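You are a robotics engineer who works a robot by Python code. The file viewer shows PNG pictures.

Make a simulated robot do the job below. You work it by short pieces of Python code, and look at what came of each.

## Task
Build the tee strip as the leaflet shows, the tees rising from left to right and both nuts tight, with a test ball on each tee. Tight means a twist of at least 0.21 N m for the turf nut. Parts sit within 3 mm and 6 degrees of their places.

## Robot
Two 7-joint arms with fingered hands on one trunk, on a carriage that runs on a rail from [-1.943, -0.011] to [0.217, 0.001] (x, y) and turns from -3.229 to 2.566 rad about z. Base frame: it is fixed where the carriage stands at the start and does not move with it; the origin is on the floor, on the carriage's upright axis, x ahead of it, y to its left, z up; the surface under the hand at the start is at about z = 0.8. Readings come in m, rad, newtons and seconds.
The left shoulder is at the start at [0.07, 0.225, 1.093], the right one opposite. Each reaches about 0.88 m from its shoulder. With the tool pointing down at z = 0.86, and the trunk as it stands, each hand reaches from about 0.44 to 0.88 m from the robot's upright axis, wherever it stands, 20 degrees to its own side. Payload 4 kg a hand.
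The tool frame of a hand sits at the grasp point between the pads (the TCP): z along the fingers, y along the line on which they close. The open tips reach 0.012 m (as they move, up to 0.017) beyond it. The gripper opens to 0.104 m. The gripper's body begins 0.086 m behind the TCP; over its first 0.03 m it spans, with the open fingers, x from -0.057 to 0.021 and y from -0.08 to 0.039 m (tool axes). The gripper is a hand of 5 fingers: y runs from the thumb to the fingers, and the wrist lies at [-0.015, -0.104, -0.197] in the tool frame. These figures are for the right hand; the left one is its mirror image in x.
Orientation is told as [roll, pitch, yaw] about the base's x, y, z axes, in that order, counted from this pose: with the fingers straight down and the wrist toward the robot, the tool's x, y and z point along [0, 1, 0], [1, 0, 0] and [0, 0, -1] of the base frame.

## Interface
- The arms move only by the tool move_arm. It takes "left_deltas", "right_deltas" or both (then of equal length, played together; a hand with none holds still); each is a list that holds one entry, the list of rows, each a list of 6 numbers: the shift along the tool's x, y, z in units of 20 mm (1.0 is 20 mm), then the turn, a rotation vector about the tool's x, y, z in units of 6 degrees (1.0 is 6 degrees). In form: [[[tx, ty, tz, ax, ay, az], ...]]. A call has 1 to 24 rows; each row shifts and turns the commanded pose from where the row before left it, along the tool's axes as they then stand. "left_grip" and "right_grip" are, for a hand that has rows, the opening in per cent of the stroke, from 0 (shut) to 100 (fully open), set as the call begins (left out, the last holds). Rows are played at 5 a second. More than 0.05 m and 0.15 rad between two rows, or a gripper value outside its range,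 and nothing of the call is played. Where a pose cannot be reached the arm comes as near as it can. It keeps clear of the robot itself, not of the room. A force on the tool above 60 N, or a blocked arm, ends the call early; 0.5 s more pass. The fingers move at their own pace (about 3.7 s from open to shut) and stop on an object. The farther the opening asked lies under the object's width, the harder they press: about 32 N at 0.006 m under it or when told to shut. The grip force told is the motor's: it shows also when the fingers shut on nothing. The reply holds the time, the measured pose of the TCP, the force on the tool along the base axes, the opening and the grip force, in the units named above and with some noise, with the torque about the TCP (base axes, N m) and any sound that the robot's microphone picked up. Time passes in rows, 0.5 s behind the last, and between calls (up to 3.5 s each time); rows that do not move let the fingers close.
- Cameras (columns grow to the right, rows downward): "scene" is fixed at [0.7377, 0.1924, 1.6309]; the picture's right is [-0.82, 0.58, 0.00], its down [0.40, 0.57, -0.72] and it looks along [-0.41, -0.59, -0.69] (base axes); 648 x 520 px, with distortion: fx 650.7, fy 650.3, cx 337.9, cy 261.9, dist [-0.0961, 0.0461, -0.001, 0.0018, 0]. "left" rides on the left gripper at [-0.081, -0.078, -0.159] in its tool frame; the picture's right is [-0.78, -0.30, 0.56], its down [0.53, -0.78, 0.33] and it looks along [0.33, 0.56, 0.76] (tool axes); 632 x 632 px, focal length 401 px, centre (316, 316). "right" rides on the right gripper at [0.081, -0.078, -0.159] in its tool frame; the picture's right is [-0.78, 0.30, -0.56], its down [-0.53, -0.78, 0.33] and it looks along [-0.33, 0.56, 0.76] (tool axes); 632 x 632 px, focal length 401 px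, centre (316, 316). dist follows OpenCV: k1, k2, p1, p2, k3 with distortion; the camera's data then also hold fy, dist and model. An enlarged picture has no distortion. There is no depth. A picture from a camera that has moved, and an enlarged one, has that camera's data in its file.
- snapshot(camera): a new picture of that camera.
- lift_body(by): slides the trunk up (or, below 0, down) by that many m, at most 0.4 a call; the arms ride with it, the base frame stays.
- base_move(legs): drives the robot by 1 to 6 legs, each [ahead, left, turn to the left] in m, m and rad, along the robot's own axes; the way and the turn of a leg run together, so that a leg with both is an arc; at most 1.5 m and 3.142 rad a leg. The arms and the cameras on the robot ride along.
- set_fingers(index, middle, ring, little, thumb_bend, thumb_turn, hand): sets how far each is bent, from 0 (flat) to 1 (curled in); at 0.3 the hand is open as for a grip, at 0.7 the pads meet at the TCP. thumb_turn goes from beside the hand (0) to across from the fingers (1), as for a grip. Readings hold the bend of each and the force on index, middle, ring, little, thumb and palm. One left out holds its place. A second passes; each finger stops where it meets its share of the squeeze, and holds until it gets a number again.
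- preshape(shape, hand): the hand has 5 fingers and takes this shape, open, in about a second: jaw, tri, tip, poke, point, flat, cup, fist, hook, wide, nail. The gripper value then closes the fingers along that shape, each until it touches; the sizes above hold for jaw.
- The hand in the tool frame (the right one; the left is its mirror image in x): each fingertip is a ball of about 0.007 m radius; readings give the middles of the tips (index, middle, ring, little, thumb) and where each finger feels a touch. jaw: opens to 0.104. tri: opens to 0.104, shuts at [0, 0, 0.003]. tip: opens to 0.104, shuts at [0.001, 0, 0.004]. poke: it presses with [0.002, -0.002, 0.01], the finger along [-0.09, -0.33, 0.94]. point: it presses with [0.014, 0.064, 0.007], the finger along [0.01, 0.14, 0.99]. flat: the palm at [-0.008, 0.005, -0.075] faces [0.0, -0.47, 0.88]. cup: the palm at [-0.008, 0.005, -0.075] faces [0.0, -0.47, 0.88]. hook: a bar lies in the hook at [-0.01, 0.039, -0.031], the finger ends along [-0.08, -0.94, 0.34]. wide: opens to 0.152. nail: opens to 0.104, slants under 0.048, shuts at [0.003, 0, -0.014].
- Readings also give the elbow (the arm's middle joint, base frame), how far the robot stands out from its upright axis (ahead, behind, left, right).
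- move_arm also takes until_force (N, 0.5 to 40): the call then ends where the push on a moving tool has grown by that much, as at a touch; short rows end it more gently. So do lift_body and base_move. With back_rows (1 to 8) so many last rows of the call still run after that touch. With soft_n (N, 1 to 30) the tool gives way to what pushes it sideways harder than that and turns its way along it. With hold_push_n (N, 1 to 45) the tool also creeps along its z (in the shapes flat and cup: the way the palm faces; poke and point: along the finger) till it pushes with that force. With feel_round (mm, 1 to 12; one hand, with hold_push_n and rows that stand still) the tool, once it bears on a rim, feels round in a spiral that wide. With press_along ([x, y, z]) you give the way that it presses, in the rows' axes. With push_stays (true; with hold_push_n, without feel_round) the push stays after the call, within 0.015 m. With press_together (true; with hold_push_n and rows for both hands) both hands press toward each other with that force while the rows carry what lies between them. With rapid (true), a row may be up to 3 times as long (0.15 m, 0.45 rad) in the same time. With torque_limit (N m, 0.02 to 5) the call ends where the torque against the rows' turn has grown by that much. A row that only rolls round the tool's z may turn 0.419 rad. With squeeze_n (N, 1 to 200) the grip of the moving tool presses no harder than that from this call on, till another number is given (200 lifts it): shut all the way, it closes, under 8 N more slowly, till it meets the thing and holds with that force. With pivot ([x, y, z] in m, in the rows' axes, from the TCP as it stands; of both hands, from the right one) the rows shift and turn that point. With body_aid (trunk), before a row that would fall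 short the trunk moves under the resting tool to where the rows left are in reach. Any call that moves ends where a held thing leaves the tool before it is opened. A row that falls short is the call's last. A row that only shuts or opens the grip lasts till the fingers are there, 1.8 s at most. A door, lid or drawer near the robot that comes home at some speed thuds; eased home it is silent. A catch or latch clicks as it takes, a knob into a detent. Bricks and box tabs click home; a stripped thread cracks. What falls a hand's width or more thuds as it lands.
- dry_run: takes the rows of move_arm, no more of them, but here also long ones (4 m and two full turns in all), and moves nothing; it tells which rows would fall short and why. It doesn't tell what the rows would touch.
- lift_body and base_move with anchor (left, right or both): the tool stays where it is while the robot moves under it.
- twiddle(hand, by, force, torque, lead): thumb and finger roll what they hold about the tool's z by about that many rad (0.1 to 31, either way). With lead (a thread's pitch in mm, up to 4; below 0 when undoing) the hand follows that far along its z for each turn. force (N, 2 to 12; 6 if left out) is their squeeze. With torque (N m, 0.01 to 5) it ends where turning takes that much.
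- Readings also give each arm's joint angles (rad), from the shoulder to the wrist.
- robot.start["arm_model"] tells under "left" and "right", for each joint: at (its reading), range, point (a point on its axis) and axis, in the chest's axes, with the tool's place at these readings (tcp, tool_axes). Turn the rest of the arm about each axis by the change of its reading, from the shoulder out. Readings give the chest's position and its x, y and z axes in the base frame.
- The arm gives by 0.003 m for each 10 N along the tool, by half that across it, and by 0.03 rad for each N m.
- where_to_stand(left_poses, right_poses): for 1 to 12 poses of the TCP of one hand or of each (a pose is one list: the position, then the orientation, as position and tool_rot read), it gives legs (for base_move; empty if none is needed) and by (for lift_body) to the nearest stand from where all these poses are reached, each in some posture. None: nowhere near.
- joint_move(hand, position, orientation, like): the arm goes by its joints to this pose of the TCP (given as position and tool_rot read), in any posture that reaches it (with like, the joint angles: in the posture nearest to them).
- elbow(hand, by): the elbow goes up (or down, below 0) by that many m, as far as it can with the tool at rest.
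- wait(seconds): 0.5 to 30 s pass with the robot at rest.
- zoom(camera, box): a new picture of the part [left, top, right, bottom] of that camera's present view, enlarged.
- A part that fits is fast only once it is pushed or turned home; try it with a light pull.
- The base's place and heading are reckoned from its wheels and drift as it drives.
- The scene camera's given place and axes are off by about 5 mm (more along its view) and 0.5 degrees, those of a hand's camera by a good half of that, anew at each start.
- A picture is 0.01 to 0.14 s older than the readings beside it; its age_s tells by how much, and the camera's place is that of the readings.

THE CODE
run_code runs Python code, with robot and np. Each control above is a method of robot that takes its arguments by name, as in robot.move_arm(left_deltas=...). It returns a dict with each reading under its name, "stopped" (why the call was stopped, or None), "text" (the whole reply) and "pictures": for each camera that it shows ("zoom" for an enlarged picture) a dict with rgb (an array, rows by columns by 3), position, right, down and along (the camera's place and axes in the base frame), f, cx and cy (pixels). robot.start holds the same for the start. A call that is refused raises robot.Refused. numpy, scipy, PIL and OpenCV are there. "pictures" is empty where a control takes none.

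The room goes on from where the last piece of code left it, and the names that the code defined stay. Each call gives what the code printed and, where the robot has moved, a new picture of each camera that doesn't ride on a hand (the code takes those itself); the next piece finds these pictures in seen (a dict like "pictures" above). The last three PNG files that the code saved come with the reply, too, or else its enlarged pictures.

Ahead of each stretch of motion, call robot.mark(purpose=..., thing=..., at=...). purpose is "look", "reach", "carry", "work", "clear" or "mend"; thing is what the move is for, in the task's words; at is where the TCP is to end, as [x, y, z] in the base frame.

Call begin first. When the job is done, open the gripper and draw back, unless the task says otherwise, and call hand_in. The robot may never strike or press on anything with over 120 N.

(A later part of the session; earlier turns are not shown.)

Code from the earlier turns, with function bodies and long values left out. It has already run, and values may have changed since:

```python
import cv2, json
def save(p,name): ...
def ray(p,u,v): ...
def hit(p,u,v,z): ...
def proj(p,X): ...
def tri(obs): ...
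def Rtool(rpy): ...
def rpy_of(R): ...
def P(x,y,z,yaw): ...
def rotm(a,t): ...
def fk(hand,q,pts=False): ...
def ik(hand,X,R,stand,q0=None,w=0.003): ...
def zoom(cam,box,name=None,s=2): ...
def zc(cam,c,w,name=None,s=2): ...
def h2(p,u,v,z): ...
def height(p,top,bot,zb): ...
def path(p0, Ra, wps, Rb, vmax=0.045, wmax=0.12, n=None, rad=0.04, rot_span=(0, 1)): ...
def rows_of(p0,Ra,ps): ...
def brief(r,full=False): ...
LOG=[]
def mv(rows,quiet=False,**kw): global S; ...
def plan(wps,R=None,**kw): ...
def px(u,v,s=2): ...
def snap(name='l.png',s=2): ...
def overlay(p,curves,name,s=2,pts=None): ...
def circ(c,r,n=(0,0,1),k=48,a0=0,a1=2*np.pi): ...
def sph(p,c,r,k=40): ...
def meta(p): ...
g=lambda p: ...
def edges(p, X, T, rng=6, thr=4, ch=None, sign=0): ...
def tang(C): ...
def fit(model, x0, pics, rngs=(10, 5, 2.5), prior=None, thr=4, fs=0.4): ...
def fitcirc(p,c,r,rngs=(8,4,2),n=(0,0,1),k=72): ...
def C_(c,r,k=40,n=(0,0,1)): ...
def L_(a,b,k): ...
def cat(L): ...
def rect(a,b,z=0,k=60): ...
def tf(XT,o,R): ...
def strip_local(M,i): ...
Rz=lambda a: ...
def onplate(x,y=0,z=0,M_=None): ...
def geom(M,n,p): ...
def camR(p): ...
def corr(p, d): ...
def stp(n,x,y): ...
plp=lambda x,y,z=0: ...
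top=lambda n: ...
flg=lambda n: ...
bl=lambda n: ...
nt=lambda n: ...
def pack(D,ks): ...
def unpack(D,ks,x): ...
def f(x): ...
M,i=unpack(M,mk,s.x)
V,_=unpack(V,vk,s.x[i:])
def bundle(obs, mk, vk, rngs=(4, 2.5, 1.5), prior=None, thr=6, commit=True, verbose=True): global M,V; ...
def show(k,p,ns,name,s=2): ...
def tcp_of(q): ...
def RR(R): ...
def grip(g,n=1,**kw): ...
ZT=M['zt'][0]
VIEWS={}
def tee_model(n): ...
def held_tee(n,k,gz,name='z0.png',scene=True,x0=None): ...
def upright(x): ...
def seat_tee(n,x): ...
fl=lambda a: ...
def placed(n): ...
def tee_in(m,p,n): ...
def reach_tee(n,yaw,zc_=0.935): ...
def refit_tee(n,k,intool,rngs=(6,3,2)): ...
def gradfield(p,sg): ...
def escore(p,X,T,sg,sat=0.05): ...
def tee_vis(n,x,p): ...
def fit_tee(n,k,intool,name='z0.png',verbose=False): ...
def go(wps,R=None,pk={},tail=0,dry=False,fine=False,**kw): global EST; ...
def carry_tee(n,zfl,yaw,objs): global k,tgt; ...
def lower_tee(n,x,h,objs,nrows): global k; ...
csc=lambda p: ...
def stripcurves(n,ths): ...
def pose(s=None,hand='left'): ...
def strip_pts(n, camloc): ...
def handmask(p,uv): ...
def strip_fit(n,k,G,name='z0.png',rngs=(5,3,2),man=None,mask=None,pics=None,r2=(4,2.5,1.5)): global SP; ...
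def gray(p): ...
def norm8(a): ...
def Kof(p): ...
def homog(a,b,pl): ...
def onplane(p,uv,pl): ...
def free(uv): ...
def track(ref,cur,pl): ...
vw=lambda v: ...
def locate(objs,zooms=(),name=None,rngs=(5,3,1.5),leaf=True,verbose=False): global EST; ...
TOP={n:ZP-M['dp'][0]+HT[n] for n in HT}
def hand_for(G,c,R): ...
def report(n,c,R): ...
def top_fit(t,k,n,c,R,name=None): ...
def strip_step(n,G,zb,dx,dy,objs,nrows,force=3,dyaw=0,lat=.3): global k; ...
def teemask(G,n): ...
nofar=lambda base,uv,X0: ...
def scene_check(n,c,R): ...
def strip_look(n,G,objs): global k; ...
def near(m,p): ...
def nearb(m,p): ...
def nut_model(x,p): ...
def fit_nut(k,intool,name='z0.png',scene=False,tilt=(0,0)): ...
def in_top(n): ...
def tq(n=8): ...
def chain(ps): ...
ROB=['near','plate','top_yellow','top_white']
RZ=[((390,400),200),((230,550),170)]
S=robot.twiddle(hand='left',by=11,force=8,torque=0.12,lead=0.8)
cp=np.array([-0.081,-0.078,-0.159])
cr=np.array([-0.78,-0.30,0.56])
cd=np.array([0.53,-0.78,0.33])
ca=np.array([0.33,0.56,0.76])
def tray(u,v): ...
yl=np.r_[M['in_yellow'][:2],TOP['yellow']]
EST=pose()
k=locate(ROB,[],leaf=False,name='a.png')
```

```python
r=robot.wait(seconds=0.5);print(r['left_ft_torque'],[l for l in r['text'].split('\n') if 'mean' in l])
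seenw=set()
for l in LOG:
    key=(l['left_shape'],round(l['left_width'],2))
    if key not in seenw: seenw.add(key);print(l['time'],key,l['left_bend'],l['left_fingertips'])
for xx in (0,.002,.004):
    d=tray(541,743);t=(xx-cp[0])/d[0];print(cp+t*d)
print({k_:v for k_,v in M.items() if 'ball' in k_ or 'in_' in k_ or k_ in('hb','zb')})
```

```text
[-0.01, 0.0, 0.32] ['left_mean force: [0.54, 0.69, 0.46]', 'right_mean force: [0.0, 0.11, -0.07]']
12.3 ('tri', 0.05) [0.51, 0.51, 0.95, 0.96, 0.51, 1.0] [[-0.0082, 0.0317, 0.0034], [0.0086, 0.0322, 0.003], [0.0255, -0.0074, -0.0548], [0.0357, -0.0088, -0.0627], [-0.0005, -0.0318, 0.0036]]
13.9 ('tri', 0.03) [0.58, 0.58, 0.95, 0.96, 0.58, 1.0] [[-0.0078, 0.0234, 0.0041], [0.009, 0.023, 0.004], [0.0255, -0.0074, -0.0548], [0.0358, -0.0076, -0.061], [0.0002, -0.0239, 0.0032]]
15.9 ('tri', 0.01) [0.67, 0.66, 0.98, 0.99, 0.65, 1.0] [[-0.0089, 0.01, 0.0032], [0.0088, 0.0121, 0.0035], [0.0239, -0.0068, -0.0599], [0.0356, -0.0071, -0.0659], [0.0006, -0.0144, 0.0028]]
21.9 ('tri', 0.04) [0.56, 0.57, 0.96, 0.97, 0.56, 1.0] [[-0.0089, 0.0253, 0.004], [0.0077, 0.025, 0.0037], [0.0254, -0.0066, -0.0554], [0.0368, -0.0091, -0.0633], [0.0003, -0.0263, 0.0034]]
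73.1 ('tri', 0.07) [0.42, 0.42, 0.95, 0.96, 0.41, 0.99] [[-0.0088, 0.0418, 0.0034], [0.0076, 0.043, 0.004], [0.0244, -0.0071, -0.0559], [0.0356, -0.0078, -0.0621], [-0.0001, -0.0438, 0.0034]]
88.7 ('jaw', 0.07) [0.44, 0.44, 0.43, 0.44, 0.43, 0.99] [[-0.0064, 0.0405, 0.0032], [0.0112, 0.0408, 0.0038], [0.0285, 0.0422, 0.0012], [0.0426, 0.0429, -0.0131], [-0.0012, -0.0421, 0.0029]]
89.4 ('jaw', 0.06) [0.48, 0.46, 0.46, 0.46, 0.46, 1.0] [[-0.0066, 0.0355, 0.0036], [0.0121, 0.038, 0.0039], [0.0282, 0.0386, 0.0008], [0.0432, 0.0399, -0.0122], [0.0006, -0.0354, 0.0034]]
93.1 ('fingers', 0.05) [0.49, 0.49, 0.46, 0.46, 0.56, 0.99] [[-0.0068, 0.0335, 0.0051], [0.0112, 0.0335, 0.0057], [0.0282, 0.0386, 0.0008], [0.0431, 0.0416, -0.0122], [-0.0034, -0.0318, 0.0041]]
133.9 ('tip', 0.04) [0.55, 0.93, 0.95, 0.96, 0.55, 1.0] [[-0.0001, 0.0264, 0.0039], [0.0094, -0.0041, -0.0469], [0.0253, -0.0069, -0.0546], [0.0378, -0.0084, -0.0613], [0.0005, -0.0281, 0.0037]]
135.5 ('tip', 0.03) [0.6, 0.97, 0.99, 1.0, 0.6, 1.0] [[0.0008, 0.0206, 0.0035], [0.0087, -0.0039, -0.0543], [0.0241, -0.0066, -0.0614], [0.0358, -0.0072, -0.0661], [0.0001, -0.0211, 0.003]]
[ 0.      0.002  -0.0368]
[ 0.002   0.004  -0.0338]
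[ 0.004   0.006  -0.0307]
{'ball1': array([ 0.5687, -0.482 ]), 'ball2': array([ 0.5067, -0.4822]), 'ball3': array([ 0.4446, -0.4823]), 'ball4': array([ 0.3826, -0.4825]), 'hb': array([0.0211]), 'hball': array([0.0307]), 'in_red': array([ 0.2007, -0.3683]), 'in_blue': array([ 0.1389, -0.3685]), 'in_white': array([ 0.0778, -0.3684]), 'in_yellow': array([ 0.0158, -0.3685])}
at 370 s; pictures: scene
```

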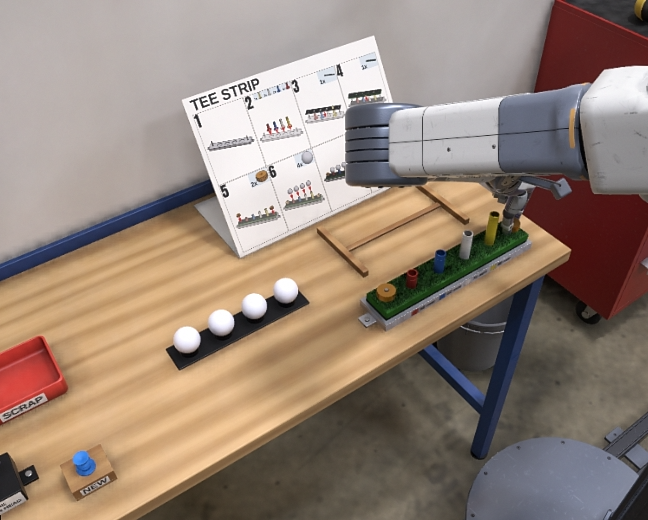

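```python
robot.mark(purpose="clear",thing="second turf nut",at=fl(EST[0]+[0,0,.08]))
grip(36);EST=pose()
BZ=ZT+M['hball'][0];IB=np.array([0,0.0005,0.003]);YB=-1.45
def ballc(n): return np.r_[M[n],BZ]
tg=ballc('ball4')-RR(YB)@IB
robot.mark(purpose="reach",thing="first test ball",at=fl(tg))
p0=EST[0]
W=[p0+[-.003,0,.11],tg+[0,0,.115],tg+[0,0,.06]]
go(W,YB,fine=True,dry=True,pk=dict(rot_span=(0.1,.95)))
go(W,YB,fine=True,pk=dict(rot_span=(0.1,.95)))
S=robot.preshape(shape='tri',hand='left');brief(S,True)
k=locate(['ball4','ball3','ball2','near','top_red','top_blue'],[],name='a.png',leaf=False)
```

```text
t 371.7 stop: None pos [-0.0395, -0.3714, 0.8515] rot [-0.005, -0.001, -2.784] F [0.1, -1.0, -0.2] T [0.02, 0.0, 0.05] w 0.0372 gf 0.1 ff [0.0, 0.0, 0.1, 0.0, 0.1, 0.0]
    ['left_mean force: [0.11, 0.04, 0.31]', 'right_mean force: [0.15, -0.03, 0.16]', "left joints allow a turn about the tool's z of: [0.175, -1.745]"]
18 every row is in reach
left fingertips at the last pose, as now bent (base frame): [[0.388, -0.506, 0.89], [0.393, -0.475, 0.943], [0.409, -0.47, 0.95], [0.42, -0.468, 0.957], [0.381, -0.453, 0.891]]
t 375.7 stop: None pos [0.3852, -0.4805, 0.8947] rot [0.0, 0.0, -1.451] F [0.7, 0.1, -0.2] T [0.0, 0.01, -0.01] w 0.0372 gf 0.1 ff [0.0, 0.1, 0.0, 0.0, 0.0, 0.1]
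    ["left joints allow a turn about the tool's z of: [0.524, -2.967]"]
t 376.6 stop: None pos [0.3851, -0.4803, 0.8948] rot [0.001, -0.002, -1.453] F [-0.1, 0.4, 0.8] T [0.0, -0.02, -0.03] w 0.0956 gf 0.1 ff [0.0, 0.1, 0.0, 0.0, 0.1, 0.0]
   q [1.138, 0.869, -1.778, 1.646, 0.518, -0.684, 1.197] elbow [0.5334, -0.1373, 1.2504] tips [[-0.007, 0.058, 0.003], [0.0087, 0.0559, 0.0042], [0.025, -0.0078, -0.056], [0.0362, -0.0085, -0.061], [-0.0003, -0.0592, 0.0016]] chest [0.0009, 0.0, 1.3527]
V76 TCP by camera [ 0.3835 -0.4809  0.8958] [ 0.0011 -0.001  -1.4508] minus reading [-0.0006 -0.0012 -0.0016] [0.0001 0.001  0.0022]
at 377 s; pictures: scene, a.png
```

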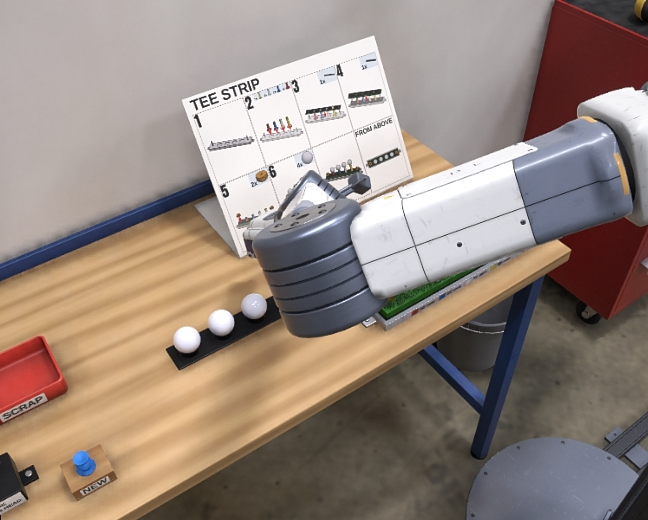

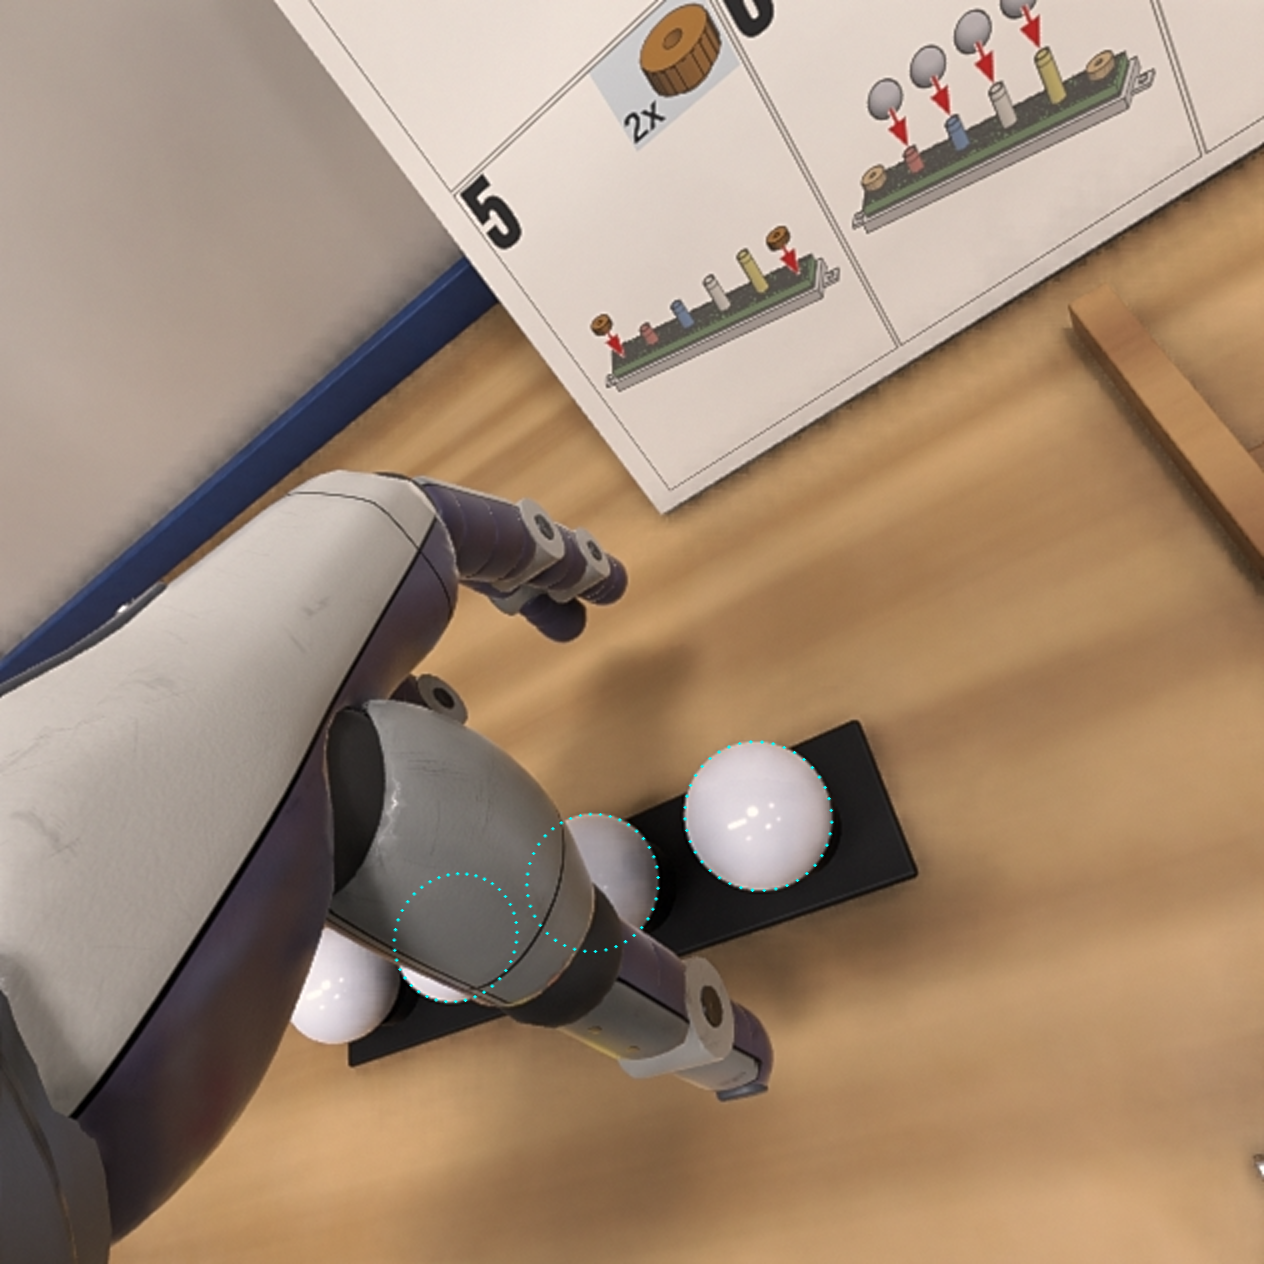

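```python
RB=M['rb'][0]
def fit_ball(k,intool,name='z0.png'):
    t=EST[0]+EST[1]@np.array(intool);base=corr(VIEWS[k][0][0][1],V[k])
    pic=corr(zc('left',proj(base,t),150),V[k])
    tips=np.array(S['left_fingertips'])@EST[1].T+EST[0]
    C=sph(pic,t,RB,90);uv=proj(pic,C)
    th=cv2.convexHull(proj(pic,np.r_[sph(pic,tips[4],.0095),sph(pic,EST[0]+EST[1]@[-.003,-.04,-.055],.013),sph(pic,EST[0]+EST[1]@[-.01,-.03,-.079],.021)]).astype(np.float32))
    vis=np.array([cv2.pointPolygonTest(th,(float(a),float(b)),False)<0 for a,b in uv])
    def m(x,p):
        C=sph(p,x,RB,90);return C[vis],tang(C)[vis]
    X,T=m(t,pic);gr=np.arange(-.004,.00401,.0004)
    sco=np.array([[escore(pic,X+dx*pic['right']+dy*pic['down'],T,2.0,.1) for dy in gr] for dx in gr]);i,j=np.unravel_index(sco.argmax(),sco.shape)
    x,E,q=fit(m,list(t+gr[i]*pic['right']+gr[j]*pic['down']),[pic],(10,6,3,2),thr=4)
    print('ball',x,q,'of',vis.sum(),'in tool',EST[1].T@(x-EST[0]))
    if name: overlay(pic,[m(x,pic)[0]],name)
    return x
go([tg+[0,0,.03],tg],YB,fine=True,pk=dict(vmax=.015,rad=.012),left_grip=52)
k=locate(['ball4','ball3','ball2','ball1'],[],name='a.png',leaf=False)
e=EST[1].T@(ballc('ball4')-EST[0]);print('ball in tool',e,S['left_fingertips'])
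if np.abs(e-IB).max()<.0018:
    grip(0,squeeze_n=6);print(S['left_fingertips'])
    k=locate(['ball4','ball3','ball2','ball1'],[],name='a.png',leaf=False)
    xb=fit_ball(k,e)
```

```text
t 380.8 stop: None pos [0.3844, -0.4825, 0.8347] rot [0.001, -0.002, -1.453] F [0.1, 0.4, -0.1] T [0.01, 0.01, 0.01] w 0.053 gf 0.0 ff [0.0, 0.0, 0.0, 0.1, 0.0, 0.0]
    ["left joints allow a turn about the tool's z of: [0.698, -2.618]"]
V77 TCP by camera [ 0.3826 -0.4813  0.837 ] [ 0.0015 -0.0012 -1.4517] minus reading [-0.0008  0.0006 -0.0003] [0.0005 0.0008 0.0013] 
ball in tool [-0.0002  0.0012  0.0033] [[-0.0084, 0.0334, 0.0045], [0.0088, 0.0338, 0.003], [0.0254, -0.0071, -0.0551], [0.0369, -0.0079, -0.0618], [0.0007, -0.0349, 0.0033]]
t 382.4 stop: None pos [0.3841, -0.4825, 0.8349] rot [0.001, -0.002, -1.453] F [0.1, -0.8, 0.2] T [-0.03, -0.03, -0.03] w 0.0385 gf 4.8 ff [2.2, 1.9, 0.0, 0.0, 3.7, 0.0]
    ['left_mean force: [0.08, -0.6, 0.28]', 'left_touch: [[-0.0066, 0.0197, 0.0037], [0.0069, 0.0208, 0.0041], -, -, [-0.0001, -0.0213, 0.003]]', 'right_mean force: [0.0, -0.07, -0.02]', "left joints allow a turn about the tool's z of: [0.698, -2.618]"]
[[-0.0089, 0.0249, 0.0034], [0.0093, 0.026, 0.0037], [0.0249, -0.0068, -0.0614], [0.0368, -0.0083, -0.0658], [-0.0002, -0.0268, 0.0031]]
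V78 TCP by camera [ 0.3816 -0.4817  0.8375] [-0.0012 -0.0019 -1.4496] minus reading [-0.0015  0.0002 -0.    ] [-0.0022  0.0001  0.0034] 
ball [ 0.3819 -0.4813  0.835 ] (50, 0.16, 1.0) of 50 in tool [ 0.0004 -0.0003  0.0025]
at 382 s; pictures: scene, a.png, z0.png
```

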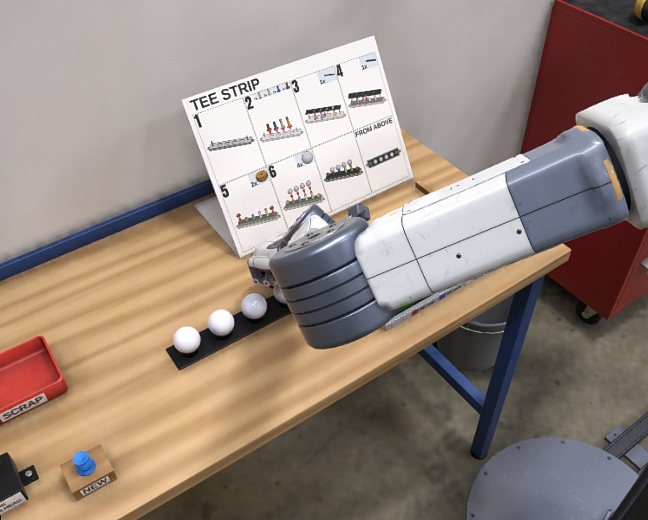

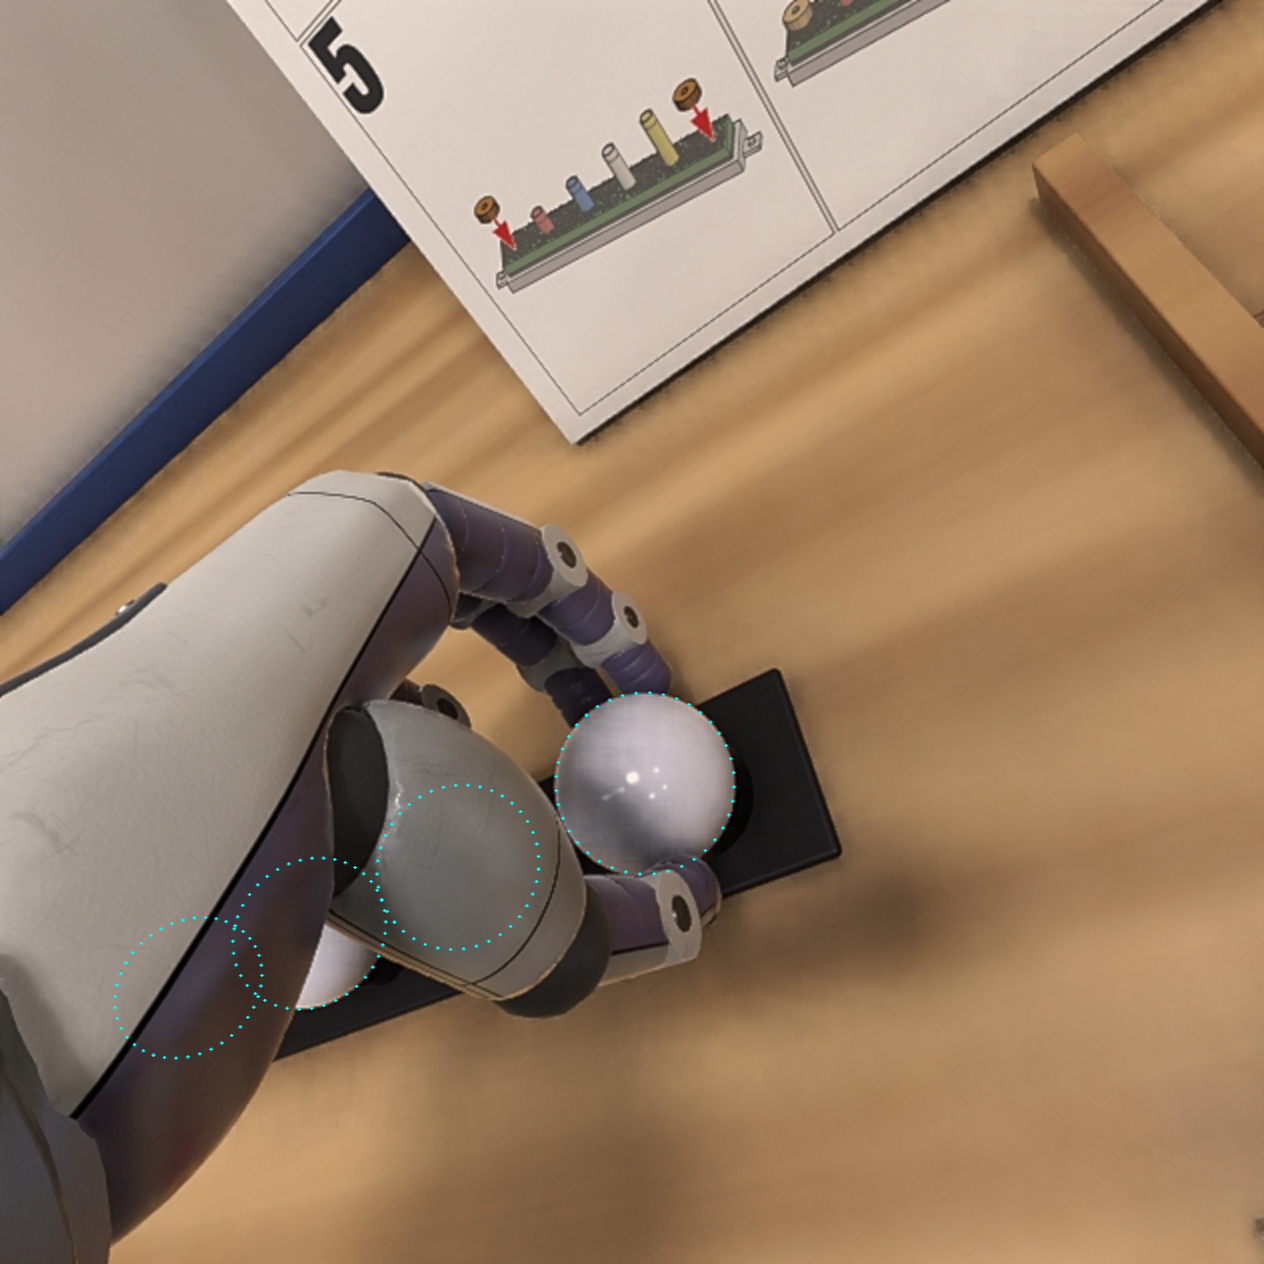

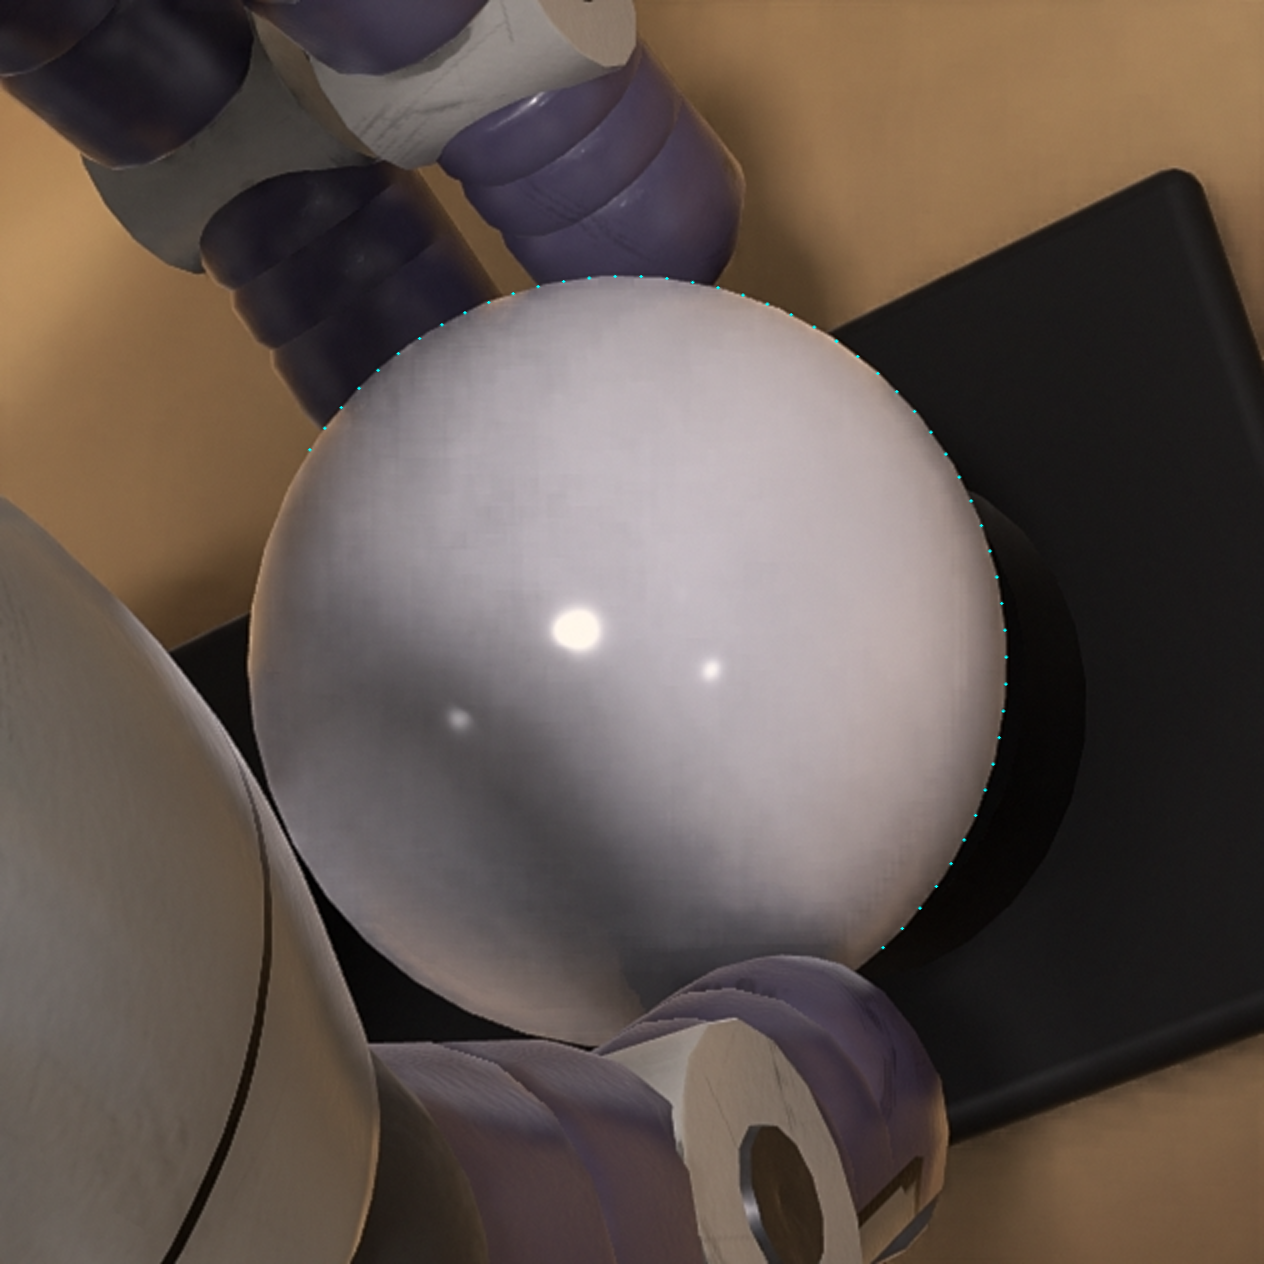

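```python
def seatc(c): return np.r_[M['in_'+c][:2],TOP[c]+0.0202]
ib=EST[1].T@(xb-EST[0]);EST=(EST[0],pose()[1])
YT=-1.5
tg=seatc('red')-RR(YT)@ib
robot.mark(purpose="carry",thing="first test ball onto the red tee",at=fl(tg))
p0=EST[0]
go([p0+[0,0,.085],tg+[0,0,.06],tg+[0,0,.012]],YT,fine=True,pk=dict(vmax=.04))
k=locate(['near','top_blue','top_white'],[],name='a.png',leaf=True)
xb=fit_ball(k,ib);print('ball minus seat',(xb-seatc('red'))*1000)
```

```text
t 385.3 stop: None pos [0.2017, -0.3715, 0.8984] rot [-0.002, 0.001, -1.496] F [-0.2, 0.0, -1.1] T [-0.02, -0.03, 0.04] w 0.0379 gf 6.6 ff [2.5, 2.5, 0.0, 0.0, 4.9, 0.2]
    ['left_touch: [[-0.0069, 0.02, 0.0044], [0.0074, 0.0191, 0.0041], -, -, [0.0003, -0.0216, 0.0034]]', "left joints allow a turn about the tool's z of: [1.222, -1.745]"]
V79 TCP by camera [ 0.201  -0.3693  0.8998] [-0.0007  0.0011 -1.4952] minus reading [ 0.0003  0.0016 -0.0012] [0.0013 0.0001 0.0008] ('leaf', 184, 0.08)
ball [ 0.2015 -0.3689  0.8972] (48, 0.18, 1.0) of 48 in tool [ 0.0005 -0.0004  0.0025]
ball minus seat [ 0.7854 -0.5821 12.6228]
at 385 s; pictures: scene, a.png, z0.png
```

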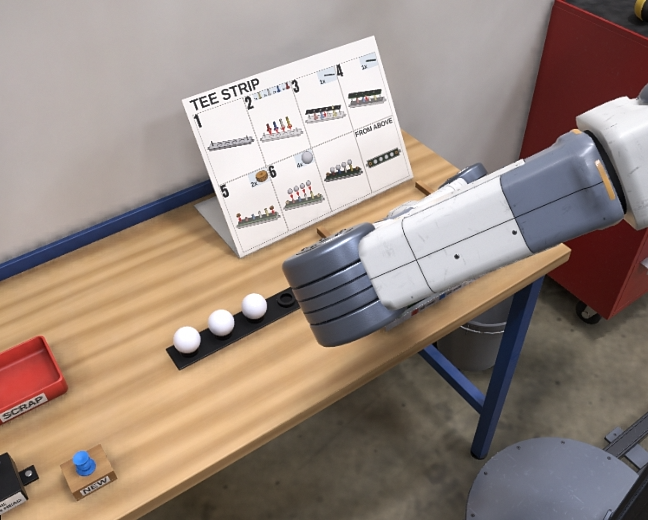

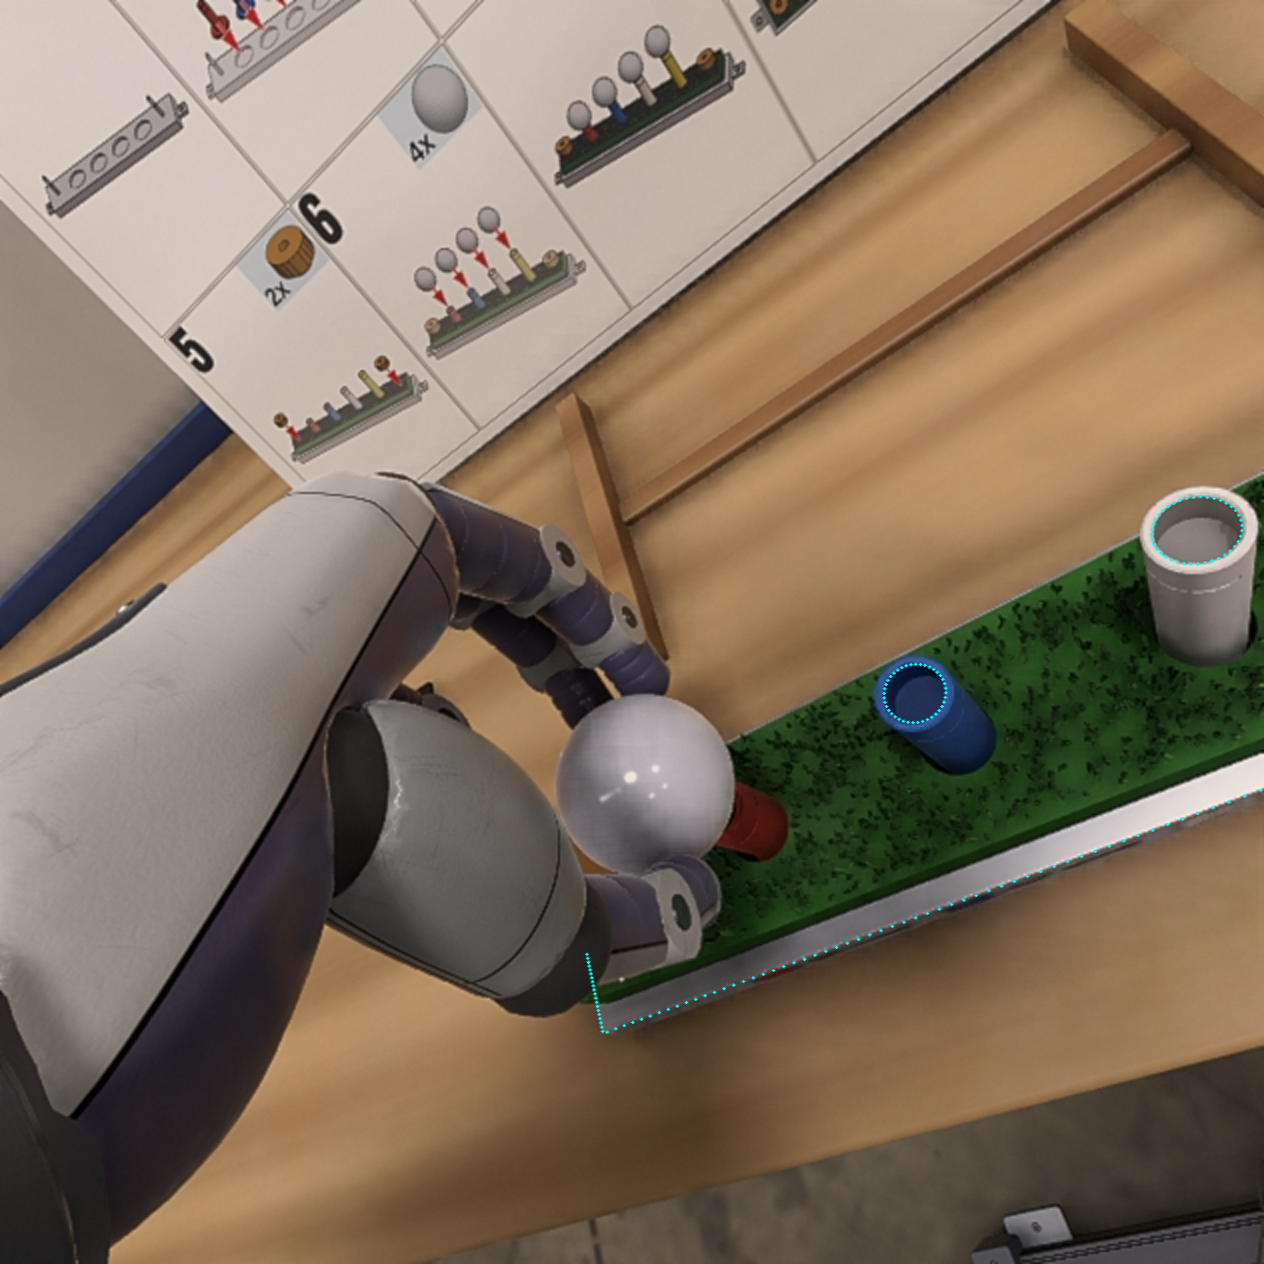

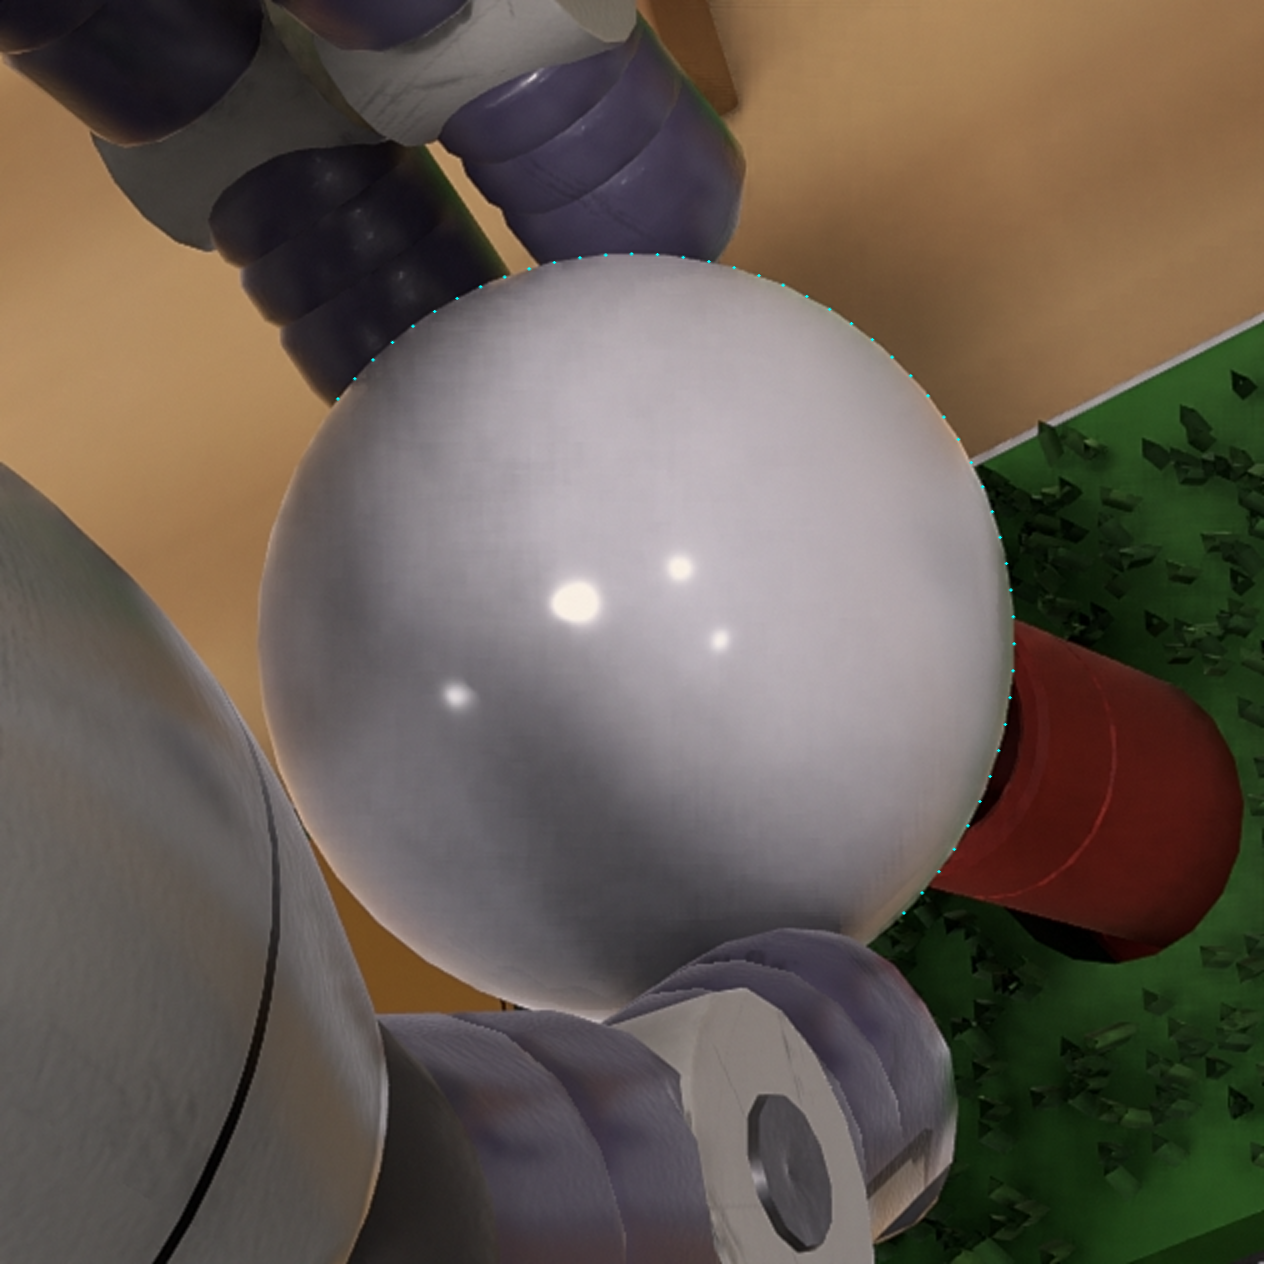

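```python
def lower_ball(c,xb,extra=.0006):
    p0,R0_=EST;d=seatc(c)-xb-[0,0,extra];h=-d[2]
    zs=[h*.3,h*.6,h-.003,h-.0015,h];fs=[.6,1,1,1,1]
    mv(rows_of(p0,R0_,[(p0+[d[0]*f,d[1]*f,-z],R0_) for z,f in zip(zs,fs)]),until_force=2)
lower_ball('red',xb)
k=locate(['near','top_blue','top_white'],[],leaf=True)
xb=fit_ball(k,ib);print('ball minus seat',(xb-seatc('red'))*1000)
```

```text
t 387.1 stop: stopped in row 5 (left hand): the force on the tool changed by as much as was asked; the commanded pose now lies on the row's line, as far along as the tool got pos [0.2014, -0.3695, 0.8852] rot [-0.002, 0.001, -1.496] F [1.1, 0.4, 0.4] T [-0.03, -0.01, 0.01] w 0.0375 gf 5.7 ff [2.6, 2.8, 0.1, 0.1, 5.7, 0.0]
    ['left_touch: [[-0.007, 0.02, 0.0036], [0.0066, 0.0209, 0.0036], -, -, [-0.0003, -0.0209, 0.003]]', "left joints allow a turn about the tool's z of: [1.222, -1.745]", "stopped in row 5 (left hand): the force on the tool changed by as much as was asked; the commanded pose now lies on the row's line, as far along as the tool got"]
V80 TCP by camera [ 0.2009 -0.3688  0.8873] [-0.0008  0.0018 -1.4953] minus reading [ 0.0005  0.0001 -0.0005] [0.0012 0.0008 0.0007] ('leaf', 179, 0.06)
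ball [ 0.2013 -0.3684  0.8849] (48, 0.17, 1.0) of 48 in tool [ 0.0004 -0.0003  0.0024]
ball minus seat [ 0.6306 -0.1389  0.244 ]
at 387 s; pictures: scene, z0.png
```

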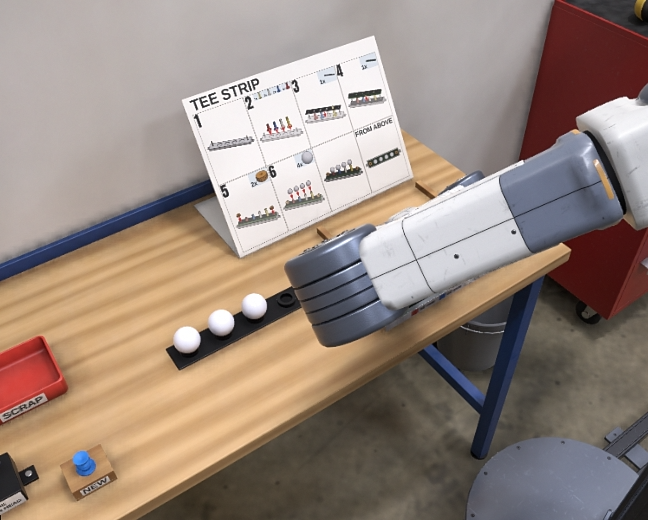

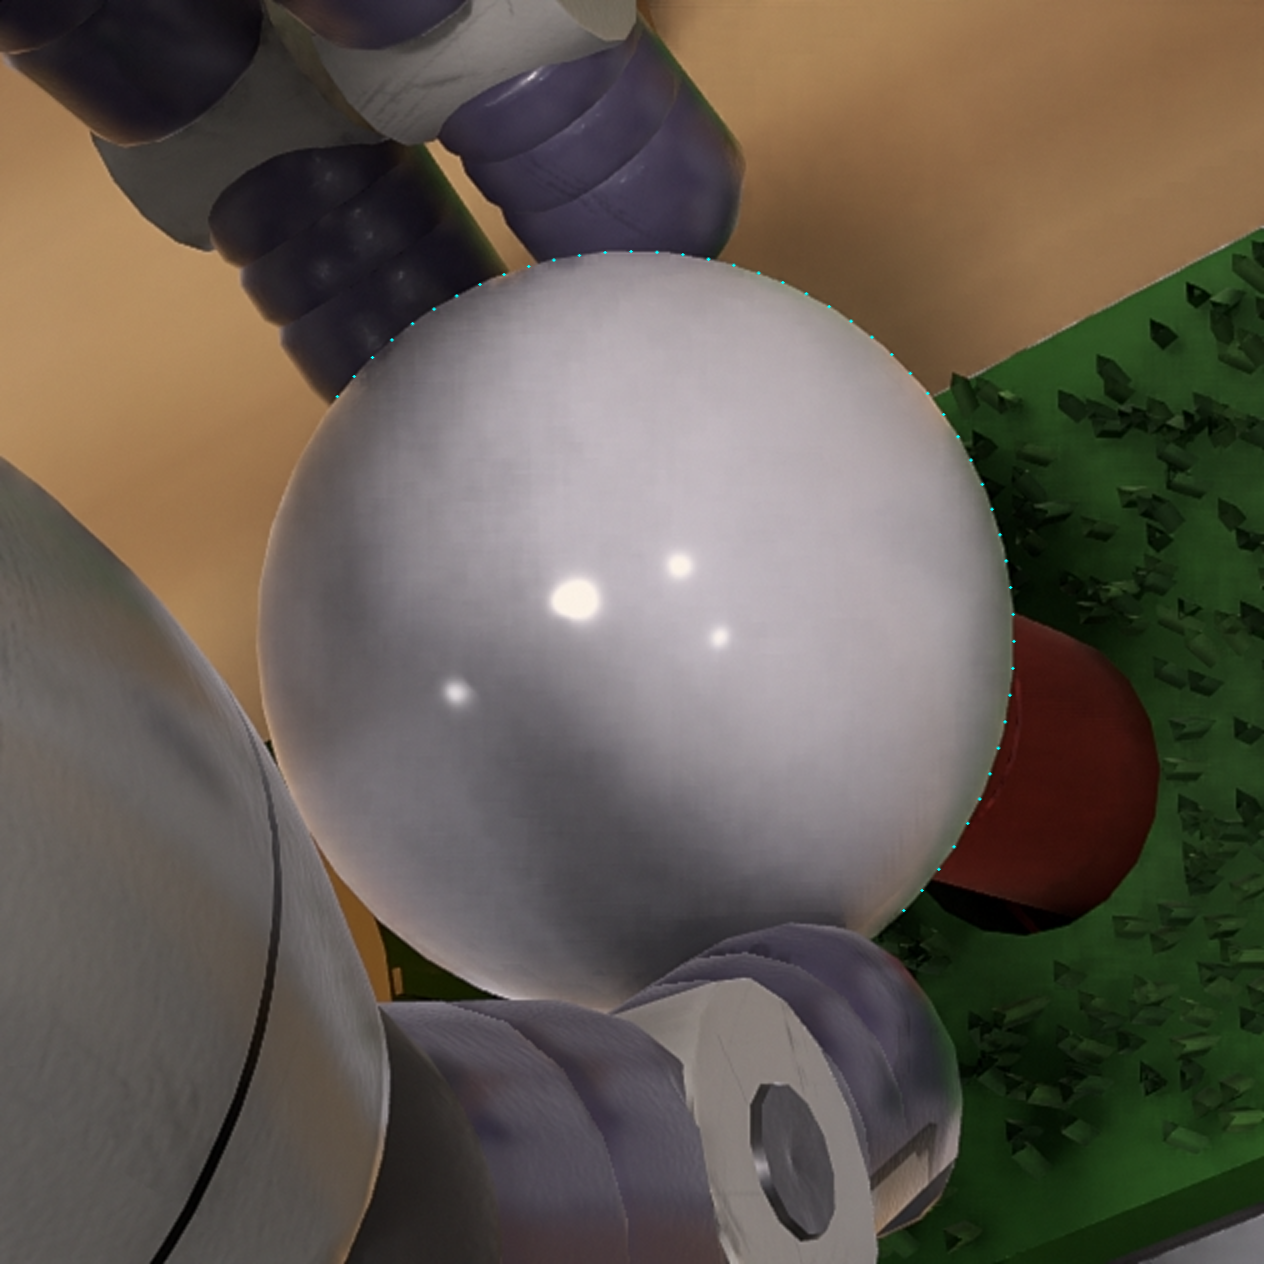

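```python
def release_ball(c,objs,leaf=True):
    global EST
    robot.mark(purpose="clear",thing=f"test ball on the {c} tee",at=fl(EST[0]+[0,0,.06]))
    grip(60)
    k=locate(objs,[],leaf=leaf)
    x=fit_ball(k,ib,None);print('released: ball minus seat',(x-seatc(c))*1000)
    ONTEE[c]=x
    return np.abs(x-seatc(c)).max()<.002
ONTEE={}
def reach_ball(n,yaw,what,objs):
    global EST
    tg=ballc(n)-RR(yaw)@IB
    robot.mark(purpose="reach",thing=what,at=fl(tg))
    p0=EST[0]
    go([p0+[0,0,.075],tg+[0,0,.10],tg],yaw,fine=True)
    k=locate(objs,[],name='a.png',leaf=False)
    x=fit_ball(k,EST[1].T@(ballc(n)-EST[0]))
    return EST[1].T@(x-EST[0])
IB=np.array([0.0003,0,0.0027])
if release_ball('red',['near','top_blue','top_white']):
    e=reach_ball('ball3',-1.4,"second test ball",['ball3','ball2','ball1'])
```

```text
t 388.7 stop: None pos [0.2014, -0.3695, 0.885] rot [-0.002, 0.001, -1.496] F [0.5, -0.5, 0.3] T [-0.03, 0.02, -0.01] w 0.0618 gf 0.0 ff [0.1, 0.0, 0.0, 0.1, 0.0, 0.1]
    ['left_mean force: [-0.04, 0.11, 0.27]', 'right_mean force: [0.13, -0.16, -0.29]', "left joints allow a turn about the tool's z of: [1.222, -1.745]"]
V81 TCP by camera [ 0.2009 -0.3688  0.8871] [-0.0009  0.0017 -1.4954] minus reading [ 0.0005  0.0001 -0.0005] [0.0011 0.0007 0.0006] ('leaf', 181, 0.07)
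ball [ 0.2013 -0.3685  0.8848] (52, 0.13, 0.92) of 52 in tool [ 0.0005 -0.0003  0.0024]
released: ball minus seat [ 0.6679 -0.1644  0.1414]
t 392.0 stop: None pos [0.4435, -0.4827, 0.8351] rot [-0.007, 0.001, -1.403] F [0.4, 0.2, -0.3] T [0.01, 0.0, 0.01] w 0.0618 gf 0.0 ff [0.0, 0.1, 0.0, 0.1, 0.1, 0.1]
    ["left joints allow a turn about the tool's z of: [0.524, -2.443]"]
V82 TCP by camera [ 0.4428 -0.4822  0.8361] [-0.0092  0.0017 -1.4033] minus reading [ 0.0003 -0.0001 -0.0016] [-0.0022  0.0007 -0.0003] 
ball [ 0.4449 -0.4824  0.8329] (50, 0.16, 1.0) of 50 in tool [0.002  0.0006 0.0032]
at 392 s; pictures: scene, a.png, z0.png
```

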